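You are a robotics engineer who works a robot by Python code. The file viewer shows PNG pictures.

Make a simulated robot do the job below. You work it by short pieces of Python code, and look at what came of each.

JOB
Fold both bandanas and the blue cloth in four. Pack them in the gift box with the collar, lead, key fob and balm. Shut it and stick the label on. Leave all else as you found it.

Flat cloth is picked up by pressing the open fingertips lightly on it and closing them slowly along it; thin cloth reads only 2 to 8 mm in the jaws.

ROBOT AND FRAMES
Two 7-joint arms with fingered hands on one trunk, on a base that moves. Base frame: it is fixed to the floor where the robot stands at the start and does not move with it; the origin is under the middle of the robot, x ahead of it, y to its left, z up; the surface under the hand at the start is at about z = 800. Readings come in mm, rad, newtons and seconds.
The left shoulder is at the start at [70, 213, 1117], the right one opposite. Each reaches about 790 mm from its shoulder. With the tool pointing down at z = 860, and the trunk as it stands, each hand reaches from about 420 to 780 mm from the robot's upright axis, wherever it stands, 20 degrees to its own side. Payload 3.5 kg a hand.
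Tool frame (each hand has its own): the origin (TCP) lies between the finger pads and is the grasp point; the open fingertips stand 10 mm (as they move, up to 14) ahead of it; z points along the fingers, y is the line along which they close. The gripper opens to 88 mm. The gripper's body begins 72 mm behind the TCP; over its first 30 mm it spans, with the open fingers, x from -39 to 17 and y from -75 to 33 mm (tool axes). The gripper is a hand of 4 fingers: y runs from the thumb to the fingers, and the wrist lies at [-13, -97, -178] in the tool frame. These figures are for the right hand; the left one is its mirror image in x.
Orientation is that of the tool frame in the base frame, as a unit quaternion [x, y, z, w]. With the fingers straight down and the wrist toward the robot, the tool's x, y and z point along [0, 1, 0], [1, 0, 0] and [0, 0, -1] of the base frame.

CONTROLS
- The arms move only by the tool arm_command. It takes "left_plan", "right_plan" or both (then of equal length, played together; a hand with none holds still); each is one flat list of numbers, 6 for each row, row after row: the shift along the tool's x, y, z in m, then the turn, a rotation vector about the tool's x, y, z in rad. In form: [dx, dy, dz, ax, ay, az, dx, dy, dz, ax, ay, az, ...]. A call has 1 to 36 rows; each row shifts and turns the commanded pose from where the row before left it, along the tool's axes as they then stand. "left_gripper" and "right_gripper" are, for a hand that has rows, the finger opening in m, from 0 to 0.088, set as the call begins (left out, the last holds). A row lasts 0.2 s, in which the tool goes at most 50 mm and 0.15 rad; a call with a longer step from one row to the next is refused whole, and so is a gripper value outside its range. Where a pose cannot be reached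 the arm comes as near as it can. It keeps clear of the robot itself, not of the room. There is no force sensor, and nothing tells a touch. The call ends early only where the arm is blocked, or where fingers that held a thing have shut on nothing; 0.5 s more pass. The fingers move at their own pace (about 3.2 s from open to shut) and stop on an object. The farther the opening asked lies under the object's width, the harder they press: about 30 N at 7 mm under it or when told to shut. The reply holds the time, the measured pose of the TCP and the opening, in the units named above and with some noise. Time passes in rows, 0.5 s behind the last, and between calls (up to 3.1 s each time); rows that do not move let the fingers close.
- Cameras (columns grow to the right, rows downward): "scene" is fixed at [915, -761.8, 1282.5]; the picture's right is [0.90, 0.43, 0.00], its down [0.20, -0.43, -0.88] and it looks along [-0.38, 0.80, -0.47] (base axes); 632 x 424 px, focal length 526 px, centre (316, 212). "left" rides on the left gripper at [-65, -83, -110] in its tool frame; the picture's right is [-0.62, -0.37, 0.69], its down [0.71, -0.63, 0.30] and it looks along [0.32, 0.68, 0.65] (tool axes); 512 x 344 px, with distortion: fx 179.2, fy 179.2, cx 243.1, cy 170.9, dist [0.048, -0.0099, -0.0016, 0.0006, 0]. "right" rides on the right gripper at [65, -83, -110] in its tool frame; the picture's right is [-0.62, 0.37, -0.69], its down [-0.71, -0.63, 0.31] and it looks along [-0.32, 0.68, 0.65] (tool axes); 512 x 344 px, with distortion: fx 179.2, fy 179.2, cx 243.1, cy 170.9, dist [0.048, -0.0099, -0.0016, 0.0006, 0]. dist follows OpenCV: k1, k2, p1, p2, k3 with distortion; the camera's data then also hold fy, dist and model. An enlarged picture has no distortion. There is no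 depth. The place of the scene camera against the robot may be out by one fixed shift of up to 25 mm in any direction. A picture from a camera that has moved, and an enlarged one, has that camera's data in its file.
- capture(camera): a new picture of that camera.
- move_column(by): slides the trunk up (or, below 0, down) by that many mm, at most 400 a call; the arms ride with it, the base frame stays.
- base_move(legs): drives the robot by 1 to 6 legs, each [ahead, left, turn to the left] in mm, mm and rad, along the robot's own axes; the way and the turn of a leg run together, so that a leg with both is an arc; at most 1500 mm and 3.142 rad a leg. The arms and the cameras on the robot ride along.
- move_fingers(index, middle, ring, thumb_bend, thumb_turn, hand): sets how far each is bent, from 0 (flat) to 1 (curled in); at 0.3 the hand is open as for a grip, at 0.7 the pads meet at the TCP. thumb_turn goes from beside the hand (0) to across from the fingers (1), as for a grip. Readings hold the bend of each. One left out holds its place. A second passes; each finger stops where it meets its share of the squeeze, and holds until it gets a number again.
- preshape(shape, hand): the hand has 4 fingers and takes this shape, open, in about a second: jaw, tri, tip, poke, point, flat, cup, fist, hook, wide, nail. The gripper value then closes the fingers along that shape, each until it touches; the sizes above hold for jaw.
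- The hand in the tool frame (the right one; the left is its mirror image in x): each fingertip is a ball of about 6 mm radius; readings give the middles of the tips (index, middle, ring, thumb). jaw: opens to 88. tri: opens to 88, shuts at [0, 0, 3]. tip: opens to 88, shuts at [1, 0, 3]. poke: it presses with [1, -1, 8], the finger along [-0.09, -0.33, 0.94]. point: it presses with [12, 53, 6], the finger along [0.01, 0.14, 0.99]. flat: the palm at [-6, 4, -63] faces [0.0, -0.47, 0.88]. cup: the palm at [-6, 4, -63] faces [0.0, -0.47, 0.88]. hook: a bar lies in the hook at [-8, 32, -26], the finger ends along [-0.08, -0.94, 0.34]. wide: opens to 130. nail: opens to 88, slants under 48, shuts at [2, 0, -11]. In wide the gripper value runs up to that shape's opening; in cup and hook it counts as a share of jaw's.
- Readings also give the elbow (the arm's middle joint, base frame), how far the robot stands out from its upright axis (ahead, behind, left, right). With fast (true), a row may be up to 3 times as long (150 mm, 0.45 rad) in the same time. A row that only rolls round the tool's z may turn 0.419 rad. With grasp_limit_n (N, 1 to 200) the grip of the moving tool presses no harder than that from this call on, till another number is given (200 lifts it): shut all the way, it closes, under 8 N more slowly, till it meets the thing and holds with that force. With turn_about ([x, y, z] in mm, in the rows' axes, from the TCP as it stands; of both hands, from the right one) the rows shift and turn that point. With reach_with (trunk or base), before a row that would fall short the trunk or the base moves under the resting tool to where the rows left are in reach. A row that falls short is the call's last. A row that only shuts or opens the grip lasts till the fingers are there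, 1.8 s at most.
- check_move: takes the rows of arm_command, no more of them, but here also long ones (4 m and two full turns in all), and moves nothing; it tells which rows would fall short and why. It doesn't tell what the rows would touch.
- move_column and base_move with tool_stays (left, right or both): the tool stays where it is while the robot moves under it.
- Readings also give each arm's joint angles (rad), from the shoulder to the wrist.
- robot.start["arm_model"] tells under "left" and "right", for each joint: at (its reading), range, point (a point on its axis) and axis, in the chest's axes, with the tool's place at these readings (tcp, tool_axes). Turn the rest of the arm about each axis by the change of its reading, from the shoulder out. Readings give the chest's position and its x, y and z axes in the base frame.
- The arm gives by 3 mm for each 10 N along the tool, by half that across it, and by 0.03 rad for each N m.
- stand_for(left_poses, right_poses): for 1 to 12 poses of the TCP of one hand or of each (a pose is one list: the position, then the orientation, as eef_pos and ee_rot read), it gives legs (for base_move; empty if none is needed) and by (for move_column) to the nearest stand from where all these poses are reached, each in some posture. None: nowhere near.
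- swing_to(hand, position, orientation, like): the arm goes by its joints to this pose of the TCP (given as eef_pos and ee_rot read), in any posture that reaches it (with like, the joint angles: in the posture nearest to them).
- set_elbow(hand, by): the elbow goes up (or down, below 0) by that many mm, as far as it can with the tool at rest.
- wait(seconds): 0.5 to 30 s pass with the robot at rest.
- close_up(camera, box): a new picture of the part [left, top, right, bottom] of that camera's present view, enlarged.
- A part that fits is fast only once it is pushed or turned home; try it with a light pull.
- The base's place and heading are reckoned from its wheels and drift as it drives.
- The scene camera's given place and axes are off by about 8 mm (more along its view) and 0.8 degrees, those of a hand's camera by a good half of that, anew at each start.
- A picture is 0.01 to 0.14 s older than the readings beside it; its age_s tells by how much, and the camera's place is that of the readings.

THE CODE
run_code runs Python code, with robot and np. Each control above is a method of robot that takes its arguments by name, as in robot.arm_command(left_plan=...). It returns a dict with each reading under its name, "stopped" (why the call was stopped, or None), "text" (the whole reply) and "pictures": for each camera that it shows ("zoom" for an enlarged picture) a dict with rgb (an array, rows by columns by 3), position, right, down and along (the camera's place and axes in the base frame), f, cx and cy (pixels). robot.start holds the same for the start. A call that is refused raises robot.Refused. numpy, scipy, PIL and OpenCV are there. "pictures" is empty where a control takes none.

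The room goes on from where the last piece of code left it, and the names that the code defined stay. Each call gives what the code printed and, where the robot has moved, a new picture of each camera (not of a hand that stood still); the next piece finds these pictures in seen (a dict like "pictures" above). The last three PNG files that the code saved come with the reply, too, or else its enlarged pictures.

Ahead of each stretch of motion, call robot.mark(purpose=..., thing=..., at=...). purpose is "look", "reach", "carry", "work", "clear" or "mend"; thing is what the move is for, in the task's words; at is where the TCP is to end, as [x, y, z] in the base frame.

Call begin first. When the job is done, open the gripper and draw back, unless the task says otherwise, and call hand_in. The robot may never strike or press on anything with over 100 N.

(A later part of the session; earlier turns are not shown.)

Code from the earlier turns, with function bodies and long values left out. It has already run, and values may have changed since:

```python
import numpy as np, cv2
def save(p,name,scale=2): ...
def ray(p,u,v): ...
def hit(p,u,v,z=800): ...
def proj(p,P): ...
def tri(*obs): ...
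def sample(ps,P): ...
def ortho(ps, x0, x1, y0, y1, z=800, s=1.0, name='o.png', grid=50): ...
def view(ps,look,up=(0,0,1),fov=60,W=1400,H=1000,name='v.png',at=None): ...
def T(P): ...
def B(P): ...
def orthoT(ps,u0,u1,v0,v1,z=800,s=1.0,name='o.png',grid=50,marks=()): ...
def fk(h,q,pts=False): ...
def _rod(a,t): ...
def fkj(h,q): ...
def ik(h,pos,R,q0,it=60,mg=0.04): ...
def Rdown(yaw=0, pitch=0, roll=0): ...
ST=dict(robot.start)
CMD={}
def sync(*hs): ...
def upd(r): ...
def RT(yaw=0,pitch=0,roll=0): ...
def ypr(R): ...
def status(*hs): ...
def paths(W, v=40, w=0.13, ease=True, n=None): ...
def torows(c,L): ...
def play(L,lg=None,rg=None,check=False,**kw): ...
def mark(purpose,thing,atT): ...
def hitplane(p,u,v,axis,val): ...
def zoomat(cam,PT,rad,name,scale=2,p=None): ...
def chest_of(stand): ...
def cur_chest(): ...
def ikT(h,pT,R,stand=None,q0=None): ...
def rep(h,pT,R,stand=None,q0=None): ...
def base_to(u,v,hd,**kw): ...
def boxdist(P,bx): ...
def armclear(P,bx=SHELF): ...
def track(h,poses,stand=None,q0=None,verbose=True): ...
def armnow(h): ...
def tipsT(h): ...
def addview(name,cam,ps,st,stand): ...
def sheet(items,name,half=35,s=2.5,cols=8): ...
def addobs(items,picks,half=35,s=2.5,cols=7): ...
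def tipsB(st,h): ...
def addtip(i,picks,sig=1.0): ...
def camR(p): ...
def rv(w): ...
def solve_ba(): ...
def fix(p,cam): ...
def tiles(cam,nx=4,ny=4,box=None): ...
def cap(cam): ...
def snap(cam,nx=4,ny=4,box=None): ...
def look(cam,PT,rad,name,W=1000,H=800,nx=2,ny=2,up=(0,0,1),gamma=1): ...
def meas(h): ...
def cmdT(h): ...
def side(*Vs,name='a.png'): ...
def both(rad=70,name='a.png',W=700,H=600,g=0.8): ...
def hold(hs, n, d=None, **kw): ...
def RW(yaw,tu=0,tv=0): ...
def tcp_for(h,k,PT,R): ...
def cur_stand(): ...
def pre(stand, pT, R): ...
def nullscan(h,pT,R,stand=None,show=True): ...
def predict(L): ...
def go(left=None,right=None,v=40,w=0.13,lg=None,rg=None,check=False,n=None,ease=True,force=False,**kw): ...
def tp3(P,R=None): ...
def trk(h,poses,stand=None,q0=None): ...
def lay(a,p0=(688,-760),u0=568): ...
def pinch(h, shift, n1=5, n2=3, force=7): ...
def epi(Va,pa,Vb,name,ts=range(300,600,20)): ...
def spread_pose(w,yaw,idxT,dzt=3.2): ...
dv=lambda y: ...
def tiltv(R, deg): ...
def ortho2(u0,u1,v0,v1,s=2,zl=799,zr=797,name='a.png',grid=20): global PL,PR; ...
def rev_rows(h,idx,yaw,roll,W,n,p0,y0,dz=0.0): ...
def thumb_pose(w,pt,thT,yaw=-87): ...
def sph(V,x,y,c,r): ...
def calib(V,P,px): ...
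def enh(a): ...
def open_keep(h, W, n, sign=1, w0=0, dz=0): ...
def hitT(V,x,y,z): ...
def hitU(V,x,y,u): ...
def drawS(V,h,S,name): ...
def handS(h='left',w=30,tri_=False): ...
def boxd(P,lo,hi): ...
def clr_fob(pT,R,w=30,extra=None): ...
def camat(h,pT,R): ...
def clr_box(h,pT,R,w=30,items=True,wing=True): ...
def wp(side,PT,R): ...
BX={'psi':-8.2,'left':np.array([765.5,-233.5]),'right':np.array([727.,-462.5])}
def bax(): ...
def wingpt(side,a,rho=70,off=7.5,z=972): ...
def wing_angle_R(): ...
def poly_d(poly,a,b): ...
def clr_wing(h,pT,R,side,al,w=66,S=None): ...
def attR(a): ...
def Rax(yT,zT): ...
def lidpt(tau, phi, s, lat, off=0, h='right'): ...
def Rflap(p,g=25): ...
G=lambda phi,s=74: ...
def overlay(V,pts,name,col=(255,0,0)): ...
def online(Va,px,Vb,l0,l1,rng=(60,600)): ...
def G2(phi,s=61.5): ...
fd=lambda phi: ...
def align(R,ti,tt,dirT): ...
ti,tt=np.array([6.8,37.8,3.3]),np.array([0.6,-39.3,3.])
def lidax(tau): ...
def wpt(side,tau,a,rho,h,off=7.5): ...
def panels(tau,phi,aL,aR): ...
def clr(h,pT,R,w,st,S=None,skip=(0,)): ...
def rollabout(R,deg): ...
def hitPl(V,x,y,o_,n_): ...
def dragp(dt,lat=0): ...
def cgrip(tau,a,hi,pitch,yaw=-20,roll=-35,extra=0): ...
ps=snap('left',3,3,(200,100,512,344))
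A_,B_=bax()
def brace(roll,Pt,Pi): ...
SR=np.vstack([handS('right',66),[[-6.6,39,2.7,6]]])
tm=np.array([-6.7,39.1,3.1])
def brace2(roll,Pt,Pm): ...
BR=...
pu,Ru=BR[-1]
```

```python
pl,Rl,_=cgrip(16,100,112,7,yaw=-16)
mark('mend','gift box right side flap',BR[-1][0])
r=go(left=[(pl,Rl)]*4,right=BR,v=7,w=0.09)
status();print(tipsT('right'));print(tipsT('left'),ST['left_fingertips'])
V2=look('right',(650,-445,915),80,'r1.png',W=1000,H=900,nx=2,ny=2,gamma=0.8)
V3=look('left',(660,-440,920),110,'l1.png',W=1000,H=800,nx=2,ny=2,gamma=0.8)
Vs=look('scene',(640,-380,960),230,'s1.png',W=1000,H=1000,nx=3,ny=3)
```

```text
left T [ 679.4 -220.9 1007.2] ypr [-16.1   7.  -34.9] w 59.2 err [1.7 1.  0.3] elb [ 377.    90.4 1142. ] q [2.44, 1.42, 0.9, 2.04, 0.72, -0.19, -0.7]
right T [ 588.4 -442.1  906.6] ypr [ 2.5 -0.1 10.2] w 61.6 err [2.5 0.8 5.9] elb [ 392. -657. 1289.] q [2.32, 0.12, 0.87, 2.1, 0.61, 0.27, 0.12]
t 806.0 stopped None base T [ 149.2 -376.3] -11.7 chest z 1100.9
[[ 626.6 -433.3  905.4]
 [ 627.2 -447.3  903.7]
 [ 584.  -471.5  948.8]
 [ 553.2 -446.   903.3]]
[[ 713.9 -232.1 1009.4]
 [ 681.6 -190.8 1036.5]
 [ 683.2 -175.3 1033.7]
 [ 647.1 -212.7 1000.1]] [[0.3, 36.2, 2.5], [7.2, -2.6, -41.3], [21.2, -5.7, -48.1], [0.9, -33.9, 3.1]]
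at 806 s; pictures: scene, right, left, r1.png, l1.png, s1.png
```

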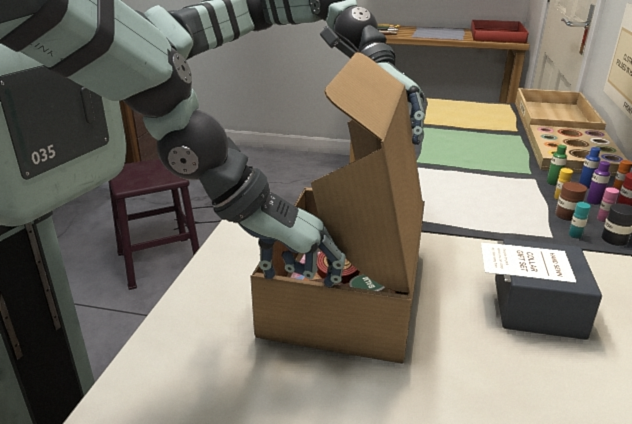

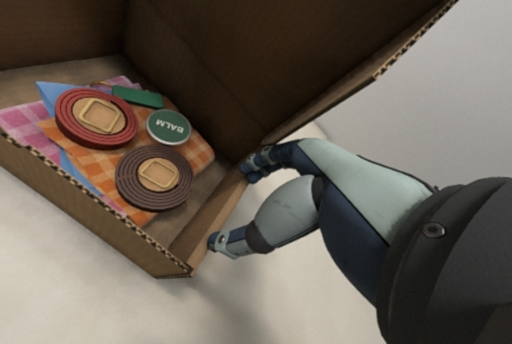

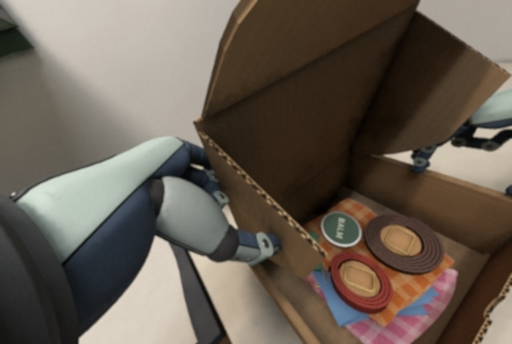

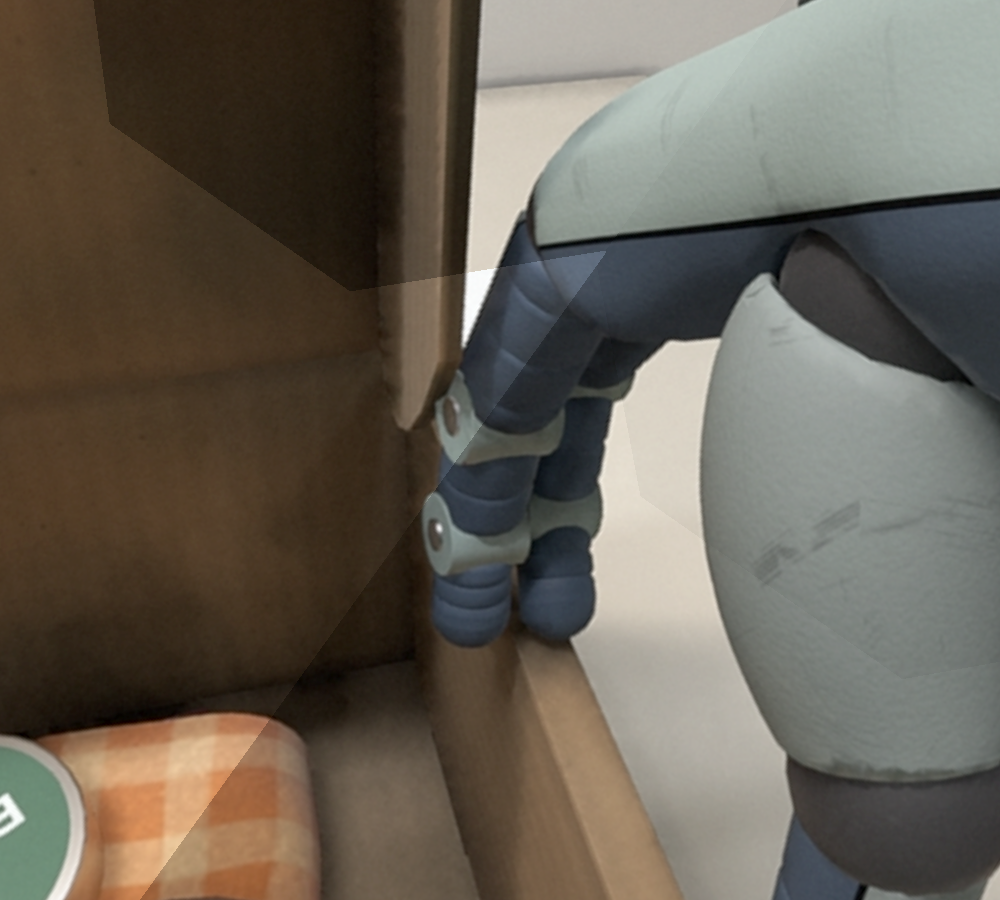

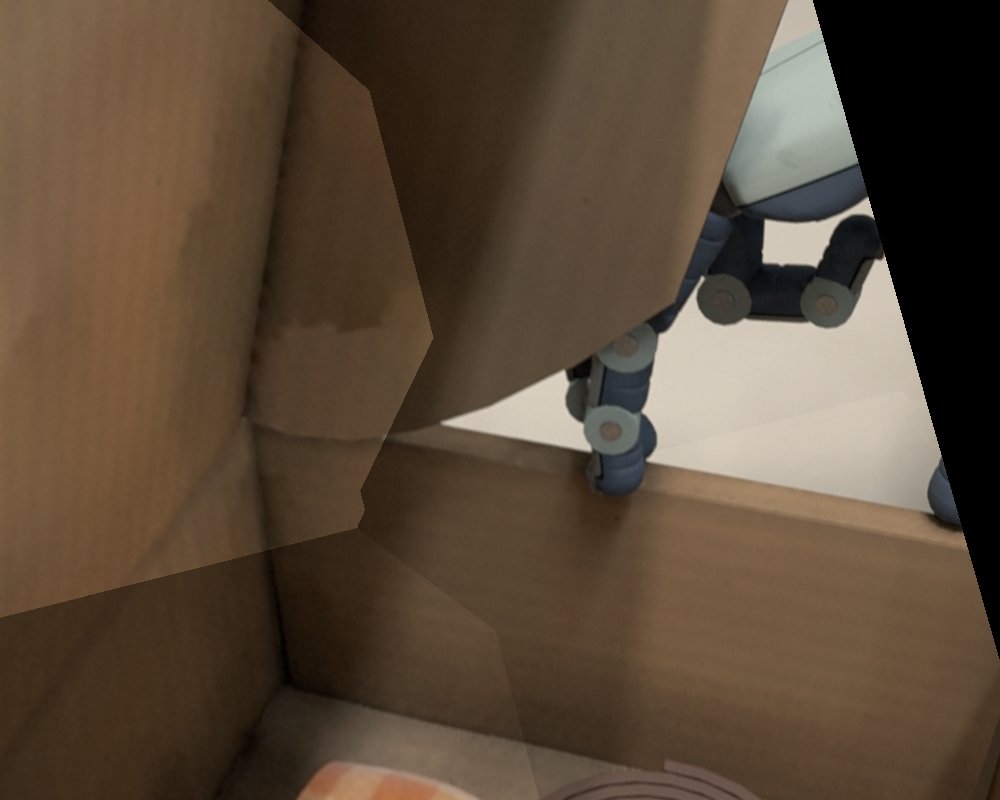

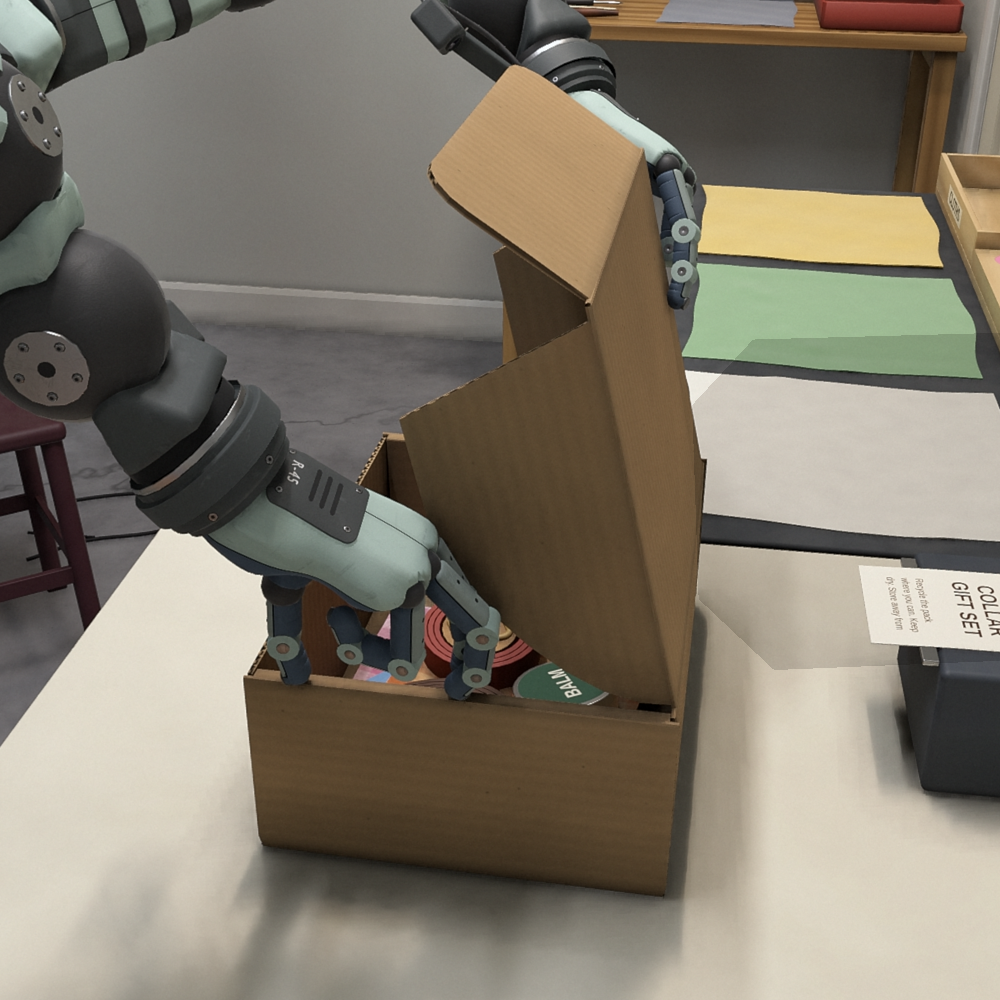

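```python
ps=snap('right',3,3,(0,20,330,344))
orthoT(ps,500,760,-480,-240,898,3.5,'r1.png',20)
ps=snap('left',3,3,(200,100,512,344))
orthoT(ps,520,780,-480,-160,900,3,'l2.png',20)
```

```text
at 806 s; pictures: r1.png, l2.png
```

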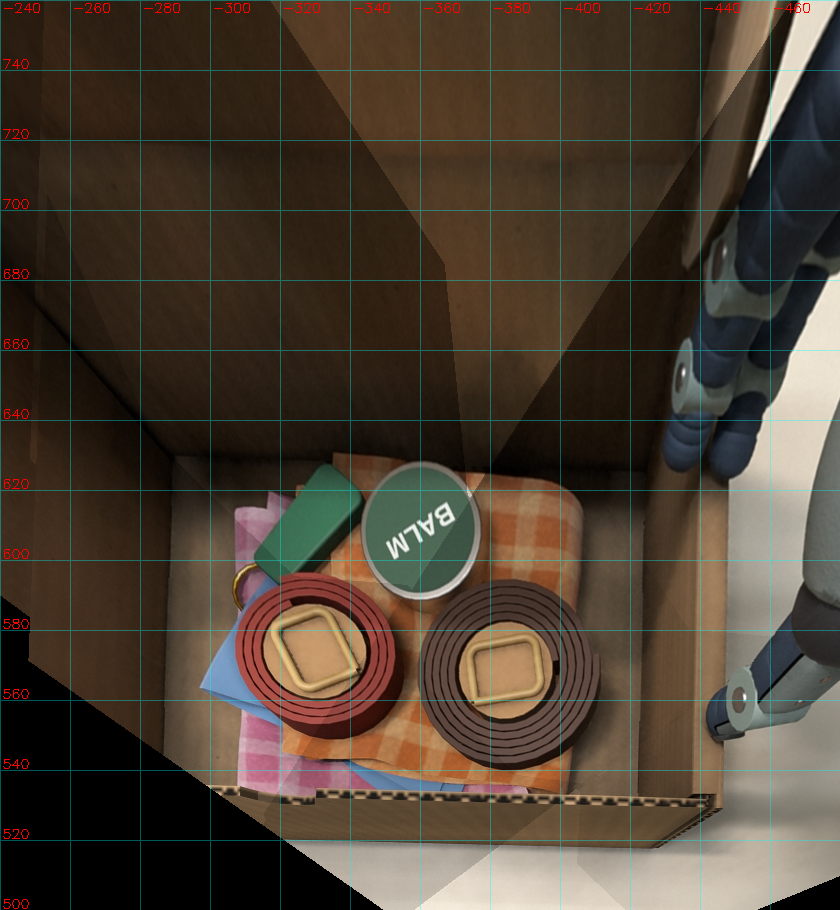

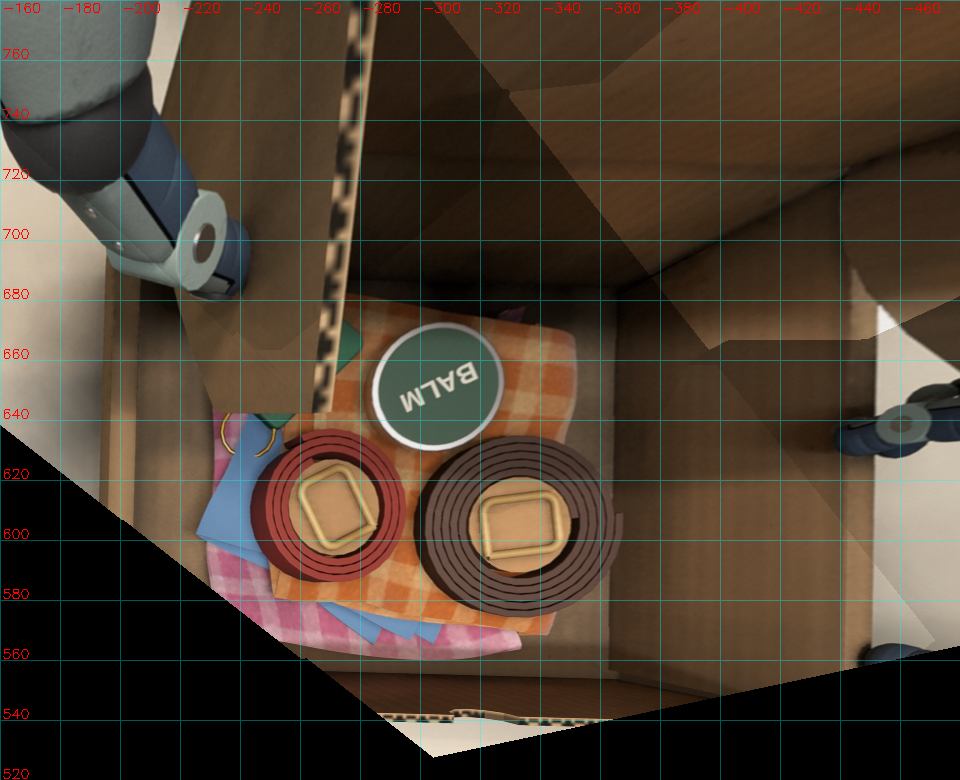

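```python
BX['psi']=-1.4;BX['left']=np.array([732.,-210.6]);BX['right']=np.array([719.,-438.3])
A_,B_=bax();A3=np.r_[A_,0];B3=np.r_[B_,0];HL=np.r_[BX['left'],899.]
CG=[]
for tau,a,hi,pt in [(25,99,114,8),(37,97,112,10)]:
    p,R,info=cgrip(tau,a,hi,pt,yaw=-15);CG.append((p,R));print(tau,p,info)
mark('work','gift box lid',CG[-1][0])
r=go(left=CG,v=10)
status();print(tipsT('right'));print(tipsT('left'),ST['left_fingertips'])
V2=look('right',(650,-440,915),80,'r1.png',W=1000,H=900,nx=2,ny=2,gamma=0.7)
V3=look('left',(660,-210,920),90,'l1.png',W=1000,H=800,nx=2,ny=2,gamma=0.8)
Vs=look('scene',(640,-380,960),230,'s1.png',W=1000,H=1000,nx=3,ny=3)
```

```text
25 [ 655.8 -218.  1003.1] {'lat_i': np.float64(-19.5), 'rho': 61, 'h': 135, 'zt': 96}
37 [ 636.  -214.8  989.3] {'lat_i': np.float64(-16.8), 'rho': 56, 'h': 144, 'zt': 81}
left T [ 637.1 -214.1  991.3] ypr [-14.9  10.1 -35.2] w 57.6 err [1.2 0.7 2.1] elb [ 338.7  106.6 1093.8] q [2.49, 1.63, 0.92, 2.24, 0.8, -0.08, -0.74]
right T [ 588.7 -442.2  906.6] ypr [ 2.6  0.4 10.3] w 65.6 err [2.8 0.7 5.9] elb [ 393.3 -657.4 1288. ] q [2.32, 0.12, 0.87, 2.1, 0.61, 0.28, 0.12]
t 807.7 stopped None base T [ 149.2 -376.3] -11.8 chest z 1100.9
[[ 626.9 -433.3  905.7]
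 [ 628.7 -446.7  902.7]
 [ 584.  -471.6  948.7]
 [ 549.  -442.6  904.2]]
[[ 670.8 -226.7  994.9]
 [ 636.4 -181.7 1022.4]
 [ 638.3 -167.2 1018.5]
 [ 609.7 -207.   982.2]] [[-1.3, 35.8, 4.3], [6.9, -3.4, -44.2], [20.8, -6.0, -49.7], [2.2, -29.5, 3.4]]
at 808 s; pictures: scene, right, left, r1.png, l1.png, s1.png
```

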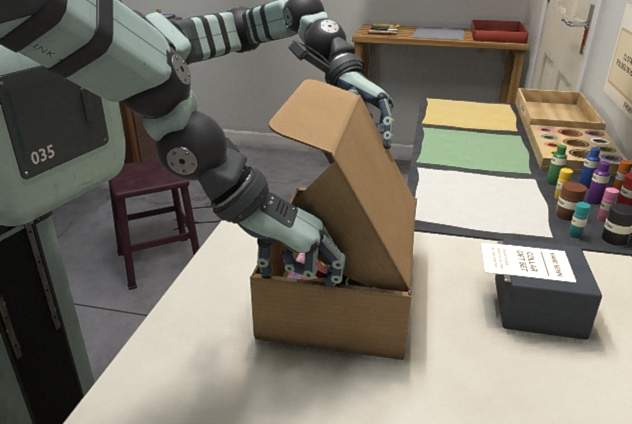

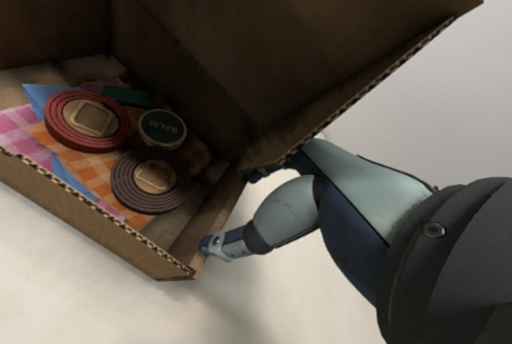

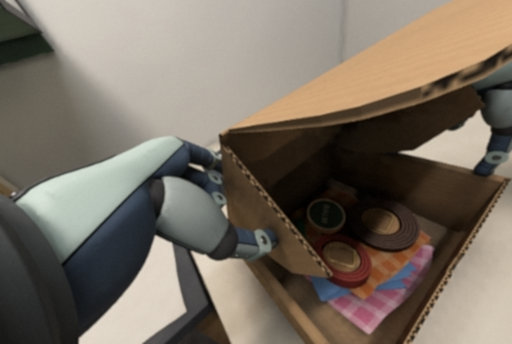

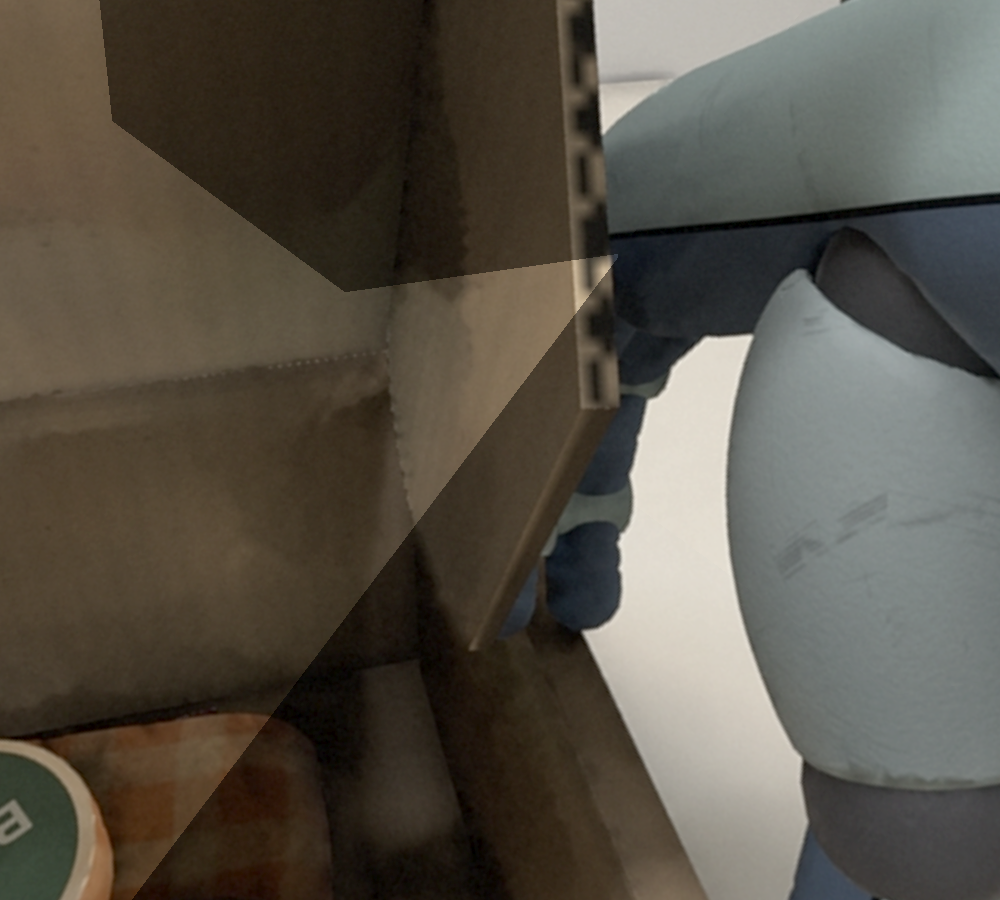

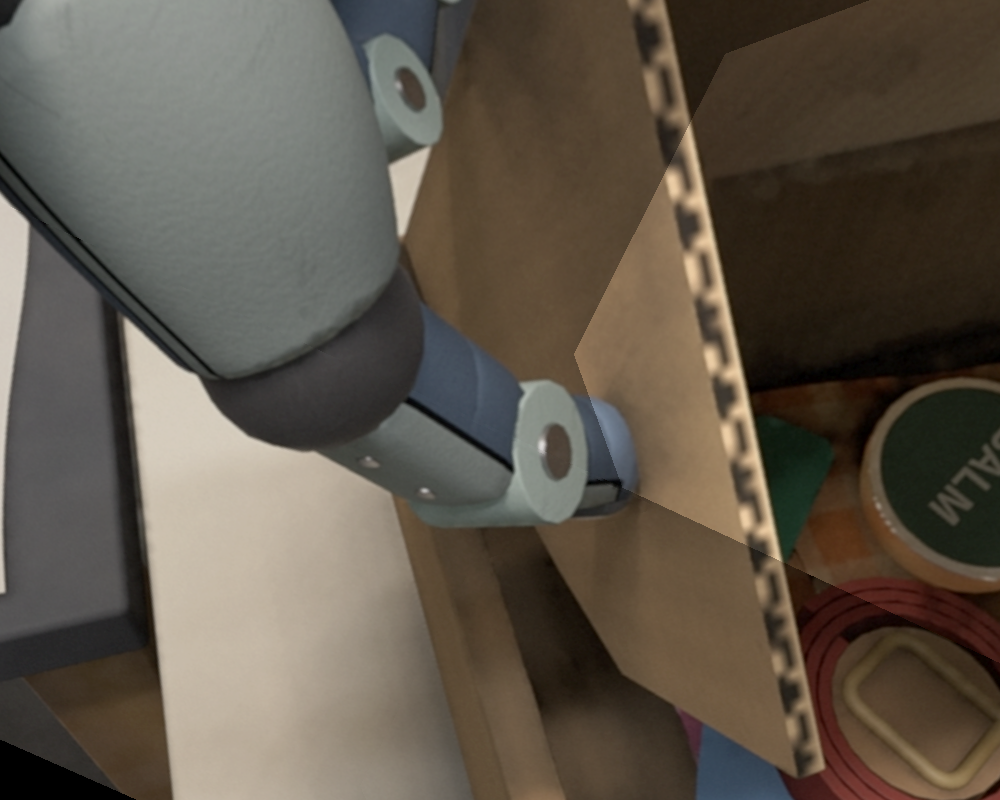

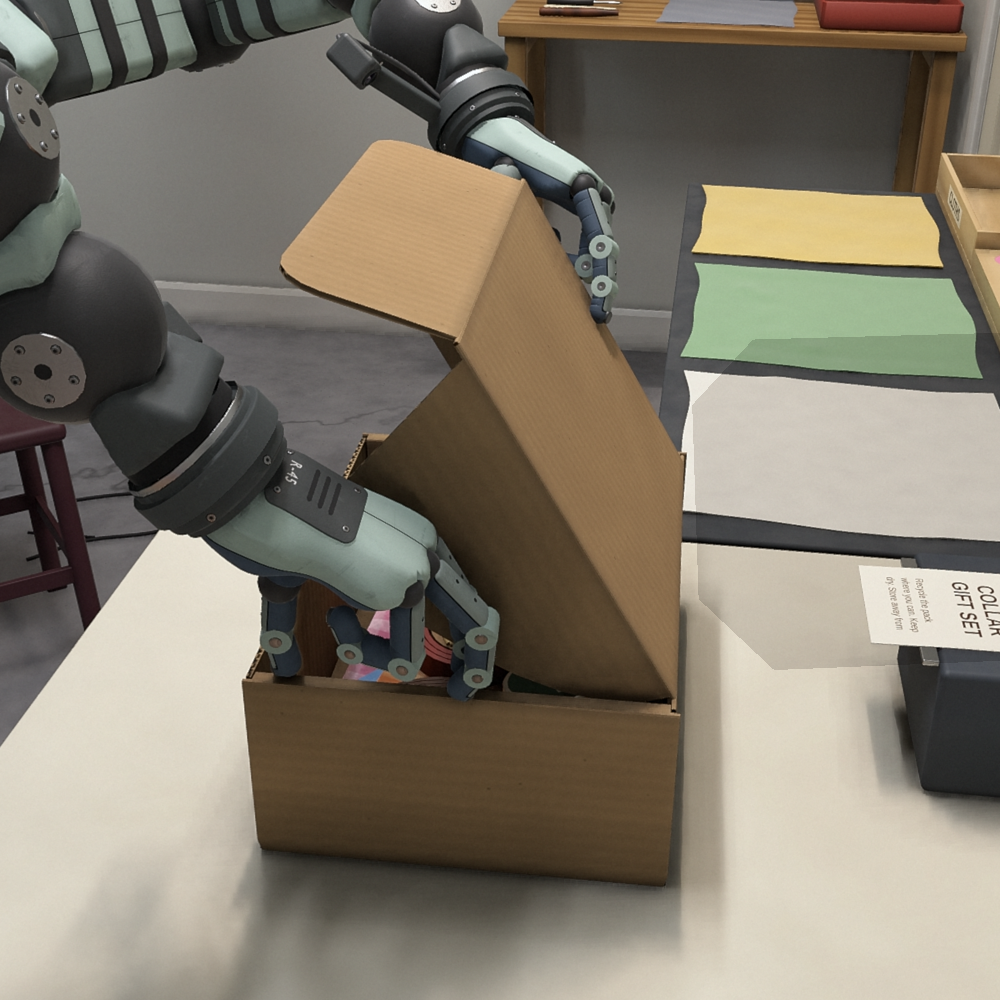

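```python
ps=snap('right',3,3,(0,20,330,344))
orthoT(ps,500,760,-480,-240,898,3.5,'r1.png',20)
ps=snap('left',3,3,(200,100,512,344))
orthoT(ps,520,780,-480,-160,900,3,'l2.png',20)
for px in [(461,341),(523,180),(672,700),(683,455),(244,682),(365,436)]:
    print(px,hitPl(Vs,*px,np.array([0,-436. if px[0] in(461,672) else -446 if px[0]==244 else -203,0]),np.array([0,1.,0])).round(1))
```

```text
(461, 341) [ 633.1 -436.  1060.4]
(523, 180) [ 625.3 -203.  1059.3]
(672, 700) [ 725.  -436.   897.2]
(683, 455) [ 720.2 -203.   901.6]
(244, 682) [ 533.  -446.   892.9]
(365, 436) [ 531.  -203.   899.9]
at 808 s; pictures: r1.png, l2.png
```

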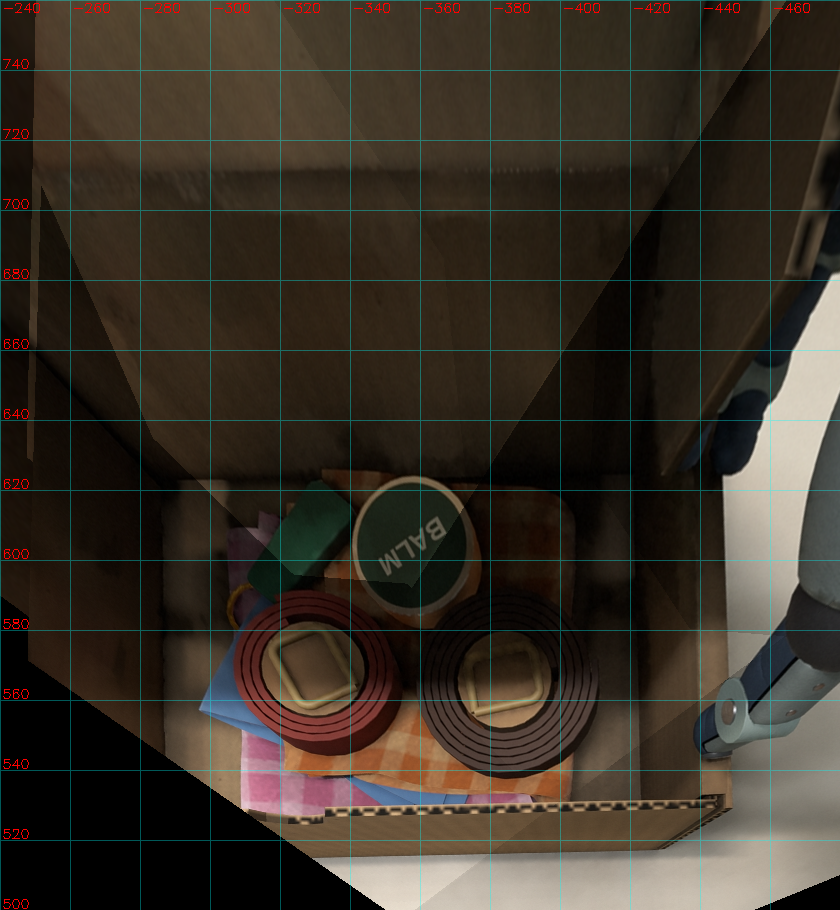

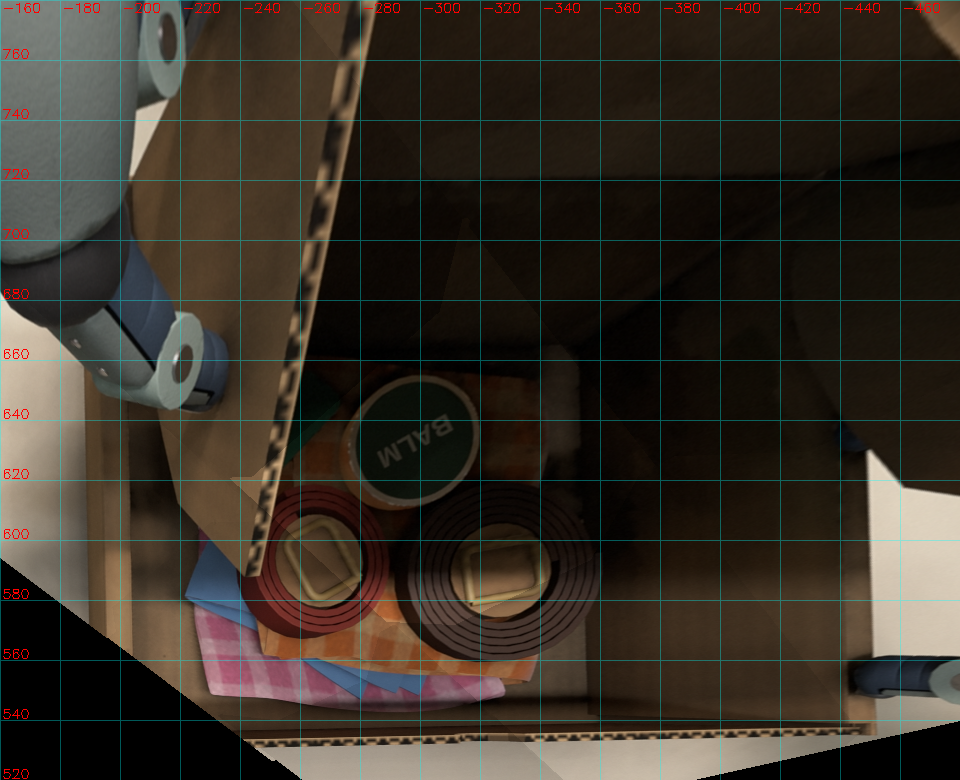

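```python
def setbox(psi,left,right):
    global A_,B_,A3,B3,HL
    BX['psi']=psi;BX['left']=np.array(left,float);BX['right']=np.array(right,float)
    A_,B_=bax();A3=np.r_[A_,0];B3=np.r_[B_,0];HL=np.r_[BX['left'],899.]
setbox(1.1,(720.5,-204.5),(720.,-433.5))
p,R,info=cgrip(41,99,110,11,yaw=-13);print(p,info,T(CMD['left'][0]))
r=go(left=[(p,R)],v=7)
status();print(tipsT('right'));print(tipsT('left'),ST['left_fingertips'])
ps=snap('right',3,3,(0,20,330,344))
orthoT(ps,500,760,-480,-240,898,3.5,'r1.png',20)
Vs=look('scene',(640,-380,960),230,'s1.png',W=1000,H=1000,nx=3,ny=3)
```

```text
[ 619.9 -214.9  982.6] {'lat_i': np.float64(-19.0), 'rho': 54, 'h': 145, 'zt': 74} [ 636.  -214.8  989.3]
left T [ 621.3 -214.1  983. ] ypr [-13.2  11.  -35.2] w 60.4 err [1.5 0.8 0.4] elb [ 323.7  109.  1074.8] q [2.49, 1.72, 0.93, 2.33, 0.83, -0.01, -0.74]
right T [ 588.8 -442.3  906.6] ypr [ 2.5  0.4 10.3] w 64.4 err [2.9 0.6 5.9] elb [ 393.3 -657.4 1288. ] q [2.32, 0.12, 0.87, 2.1, 0.61, 0.28, 0.12]
t 809.0 stopped None base T [ 149.2 -376.3] -11.7 chest z 1100.9
[[ 627.  -433.6  905.7]
 [ 628.7 -447.   902.7]
 [ 584.  -471.7  948.7]
 [ 548.7 -443.8  905. ]]
[[ 658.9 -225.7  988.1]
 [ 619.9 -183.8 1011.6]
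 [ 621.8 -168.2 1008.4]
 [ 591.5 -206.1  974.2]] [[-0.8, 39.5, 3.6], [6.7, -2.7, -41.0], [21.1, -5.0, -47.7], [2.4, -32.0, 1.7]]
at 809 s; pictures: scene, left, r1.png, s1.png
```

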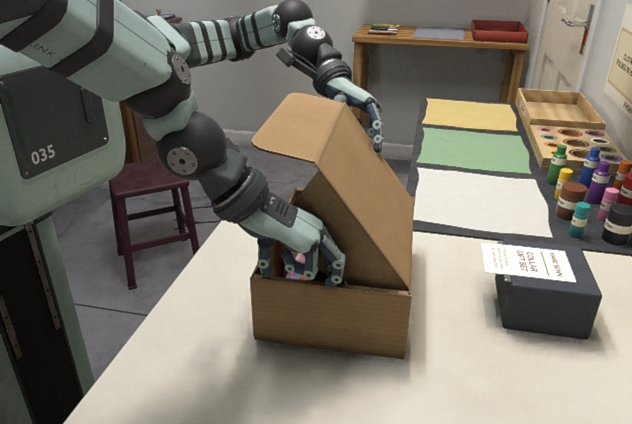

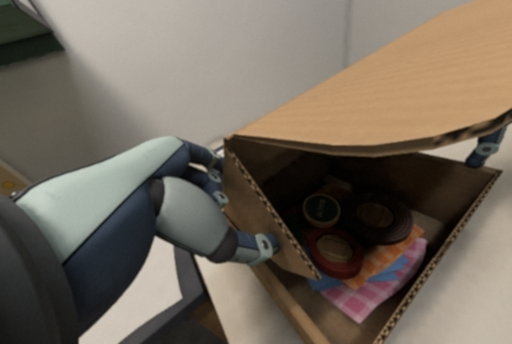

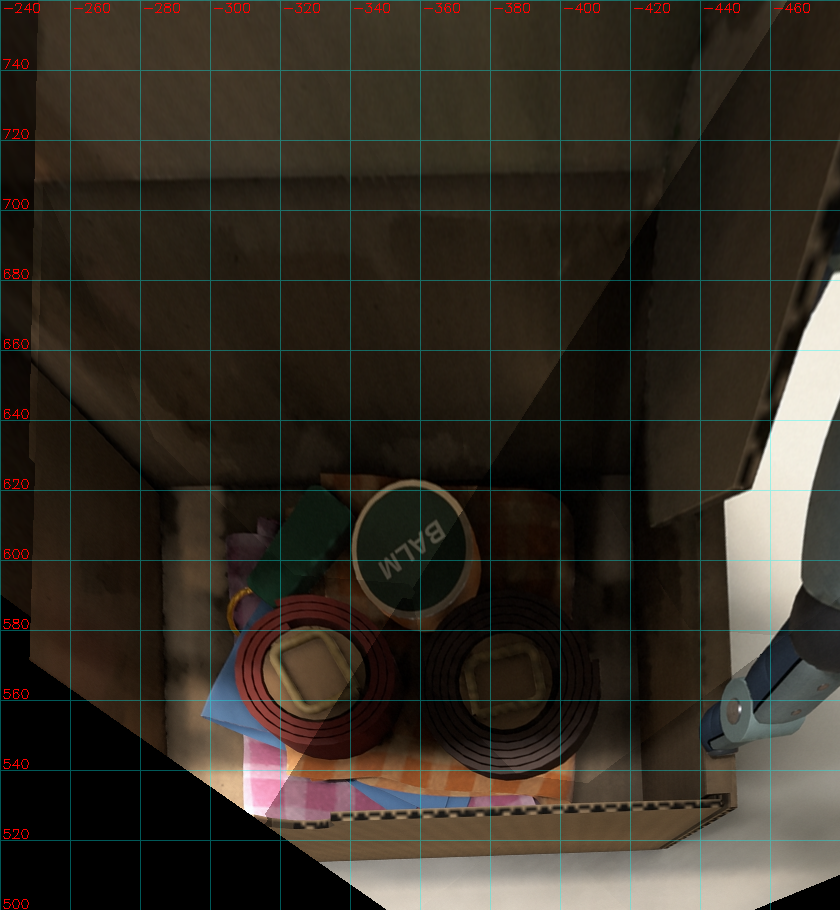

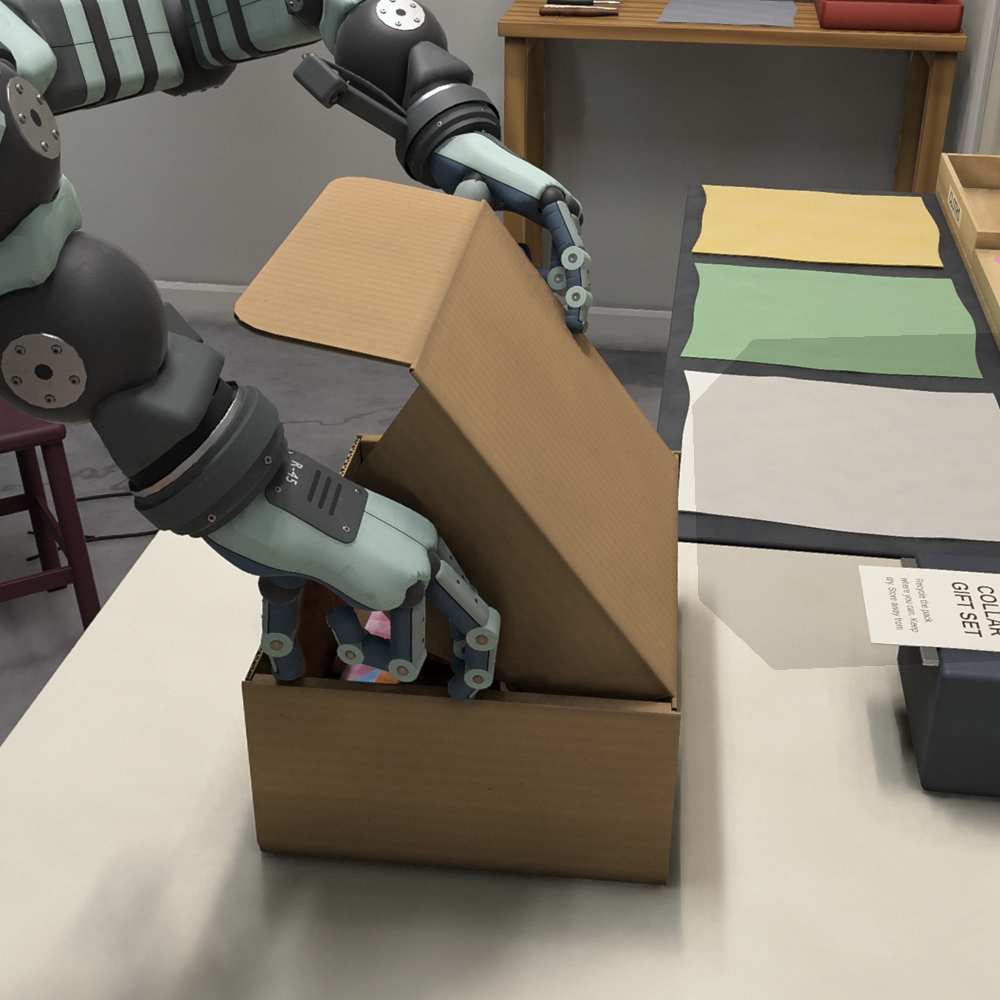

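```python
setbox(1.9,(717.5,-204.),(720.,-432.5))
BR=[brace(13,np.array([546.5,-444.4,898.3]),(624,-441.8,897)),brace(37,np.array([546.5,-446,898.3]),(624,-443.8,896))]
pl0,Rl0=T(CMD['left'][0]),CMD['left'][1]
CG=[]
for tau,a,hi,pt in [(50,96,107,11),(59,93,105,11)]:
    p,R,info=cgrip(tau,a,hi,pt,yaw=-13);CG.append((p,R));print(tau,p,info,clr('left',p,R,60,(tau-2,42,a,90),skip=(0,16)))
    print('R',clr('right',BR[1][0]+[2,-1.5,6.5],BR[1][1],66,(tau-2,42,a,90),S=SR,skip=(0,16)))
for tau in (42,45,48):print(tau,clr('right',BR[1][0]+[2,-1.5,6.5],BR[1][1],66,(tau,42,95,90),S=SR,skip=(0,16)))
trk('left',CG)
L1=paths({'right':BR},v=5,w=0.11)['right'];L2=paths({'left':CG},v=9)['left'];print(len(L1),len(L2))
```

```text
50 [ 606.4 -213.1  969.2] {'lat_i': np.float64(-16.4), 'rho': 48, 'h': 151, 'zt': 61} {'lid': (10, 1, 1), 'wl': (5, 17, 9)}
R {'flap': (14, 25, 123), 'wr': (11, 1, 2), 'front': (13, 17, 89), 'Rwall': (4, 28, -2)}
59 [ 597.3 -210.5  955.2] {'lat_i': np.float64(-13.5), 'rho': 40, 'h': 158, 'zt': 47} {'lid': (11, 1, 0), 'flap': (24, 18, 80), 'wl': (5, 17, 7)}
R {'wr': (8, 17, 2), 'front': (13, 17, 89), 'Rwall': (4, 28, -2)}
42 {'flap': (8, 24, 132), 'wr': (11, 1, 2), 'front': (13, 17, 89), 'Rwall': (4, 28, -2)}
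45 {'flap': (10, 25, 127), 'wr': (11, 1, 2), 'front': (13, 17, 89), 'Rwall': (4, 28, -2)}
48 {'flap': (14, 25, 123), 'wr': (11, 1, 2), 'front': (13, 17, 89), 'Rwall': (4, 28, -2)}
   l [ 606. -213.  969.] [-13.  11. -35.] OK q 2.47 1.76 0.92 2.37 0.84 0.02 -0.76 elb [ 313.  113. 1062.] j5 [ 471.  -31. 1125.] {'shelf': 657} cam [ 506. -180. 1078.]
   l [ 597. -211.  955.] [-13.  11. -35.] OK q 2.45 1.82 0.91 2.39 0.84 0.04 -0.81 elb [ 301.  113. 1049.] j5 [ 463.  -28. 1111.] {'shelf': 657} cam [ 496. -177. 1064.]
6 5
at 809 s; pictures: none, as the robot has not moved
```

```python
mark('work','gift box lid',CG[-1][0])
k=len(L1)-1
L={'right':L1+[L1[-1]]*(len(L2)-1),'left':[CMD['left']]*k+L2}
r=play(L)
status();print(tipsT('right'));print(tipsT('left'),ST['left_fingertips'])
ps=snap('right',3,3,(0,20,330,344))
orthoT(ps,500,760,-480,-240,898,3.5,'r1.png',20)
ps=snap('left',3,3,(200,100,512,344))
orthoT(ps,500,760,-480,-160,900,3,'l2.png',20)
Vs=look('scene',(640,-380,960),230,'s1.png',W=1000,H=1000,nx=3,ny=3)
```

```text
left T [ 597.5 -211.2  956.5] ypr [-13.3  11.2 -35.1] w 59.6 err [ 0.1 -0.7  1.3] elb [ 297.3  110.1 1045.1] q [2.45, 1.85, 0.92, 2.4, 0.85, 0.02, -0.82]
right T [ 589.8 -452.1  905.7] ypr [-2.1 -3.8 37.1] w 60.4 err [ 4.1 -2.3  8.3] elb [ 380.3 -762.1 1229. ] q [2.14, 0.49, 0.81, 2.14, 0.24, 0.31, -0.04]
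t 811.5 stopped None base T [ 149.2 -376.3] -11.7 chest z 1100.9
[[ 624.5 -443.9  906. ]
 [ 627.5 -457.3  897.4]
 [ 585.3 -497.   930.6]
 [ 554.1 -448.1  905.8]]
[[ 634.2 -222.9  962.6]
 [ 595.9 -181.   985.1]
 [ 597.9 -165.4  981.9]
 [ 565.1 -203.4  946.3]] [[-1.5, 38.9, 3.0], [6.7, -2.7, -41.0], [21.1, -5.0, -47.7], [2.2, -34.7, 2.8]]
at 812 s; pictures: scene, right, left, r1.png, l2.png, s1.png
```

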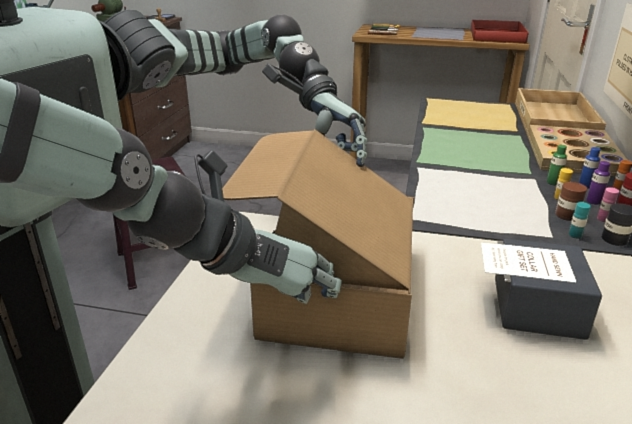

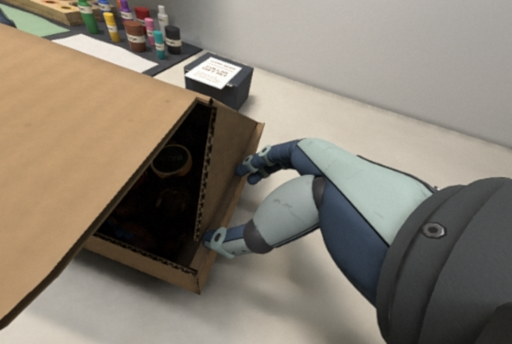

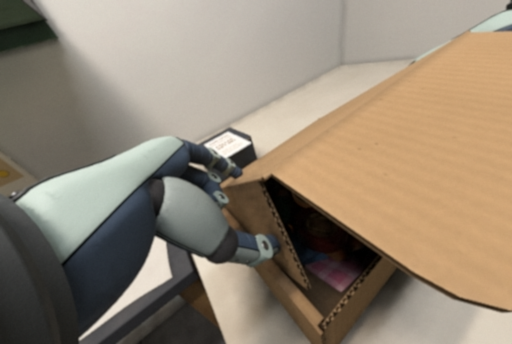

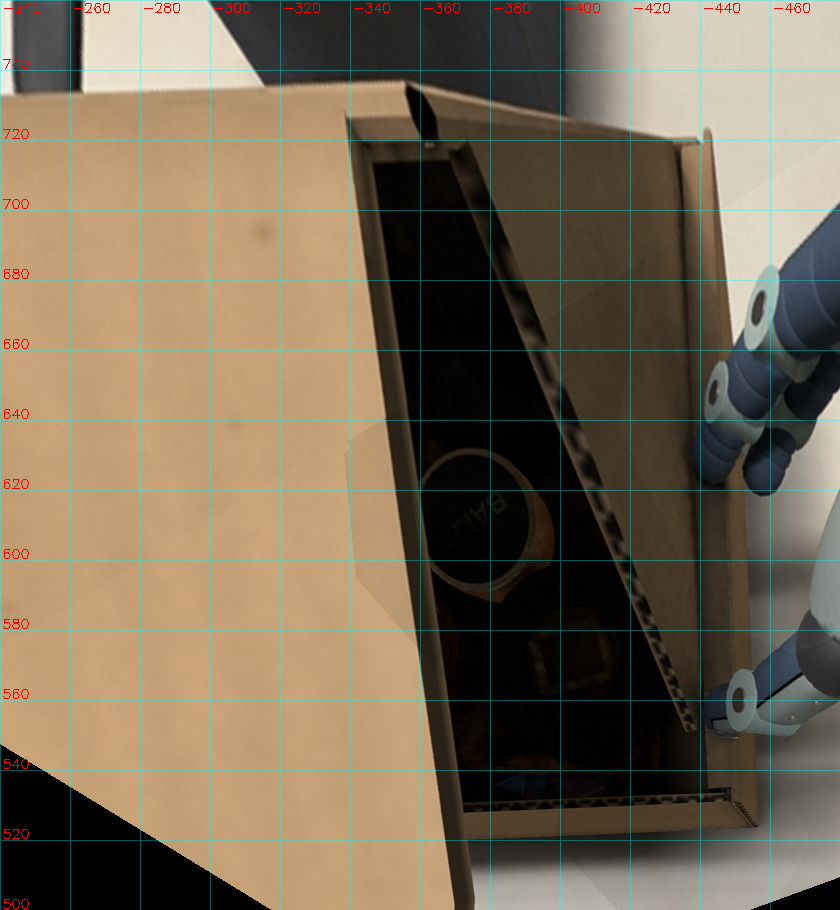

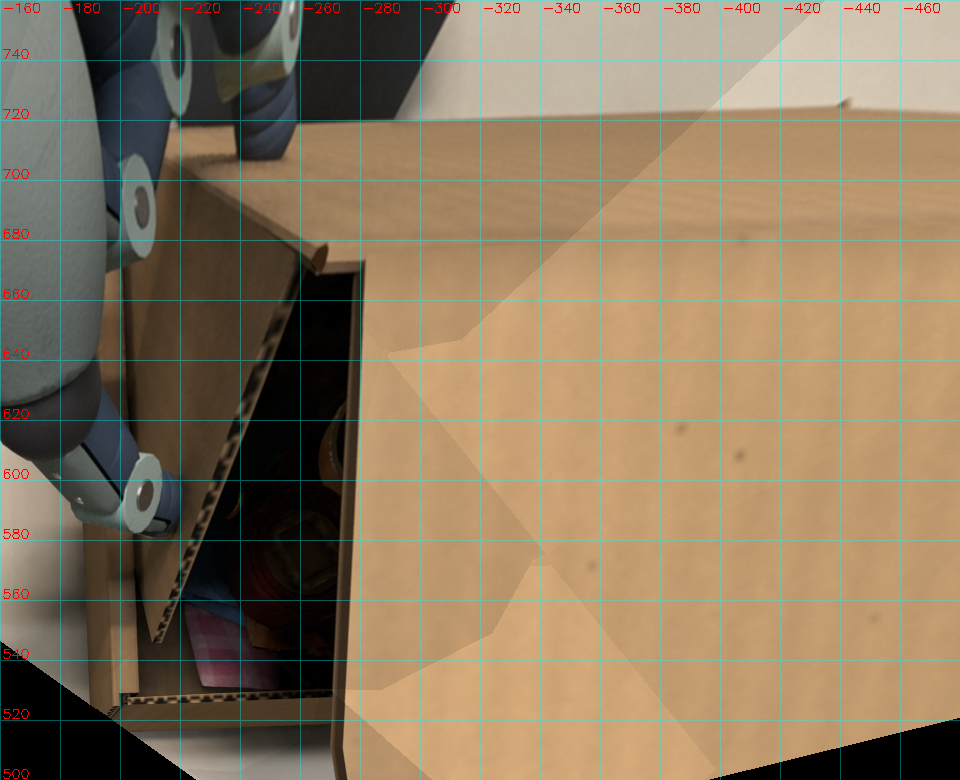

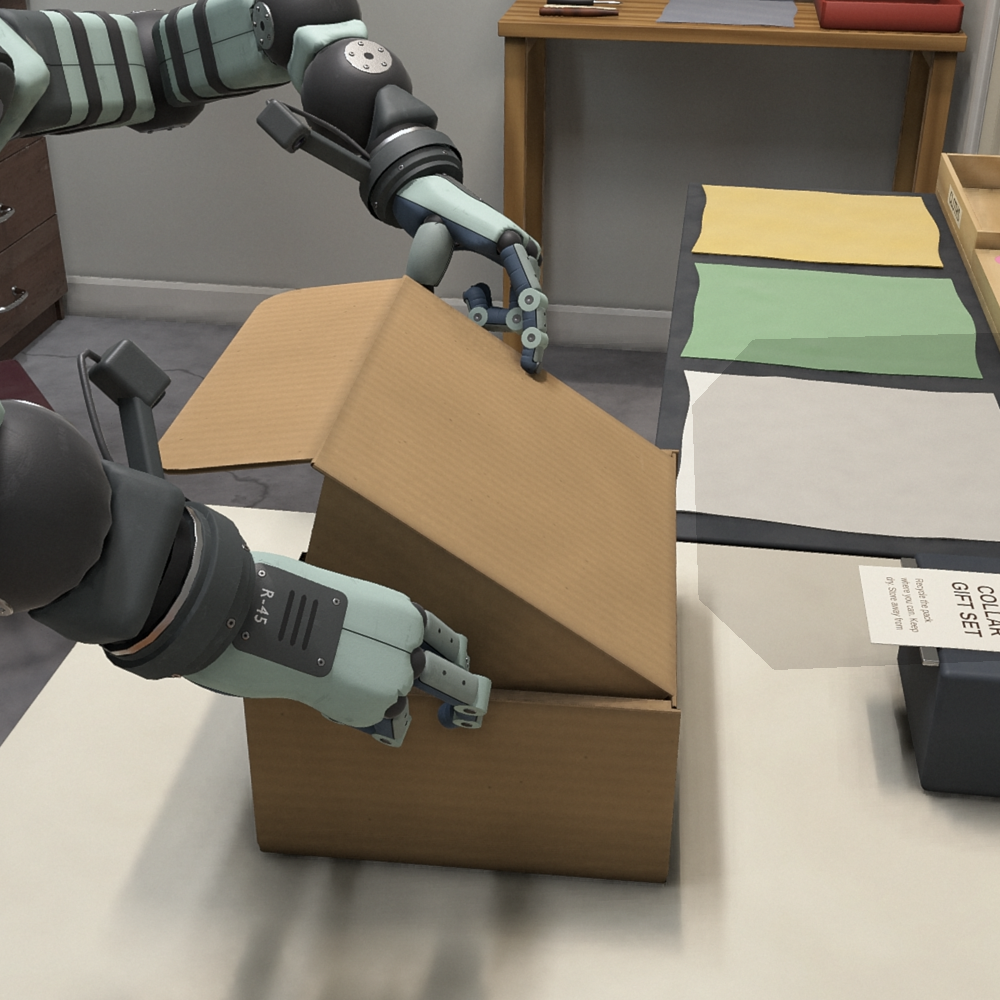

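```python
V2=look('right',(545,-425,965),110,'r1.png',W=1100,H=1000,nx=3,ny=3,gamma=0.8)
V3=look('left',(530,-225,960),110,'l1.png',W=1100,H=1000,nx=3,ny=3,gamma=0.8)
Vs=look('scene',(590,-400,960),150,'s1.png',W=1200,H=900,nx=3,ny=3)
```

```text
at 812 s; pictures: r1.png, l1.png, s1.png
```

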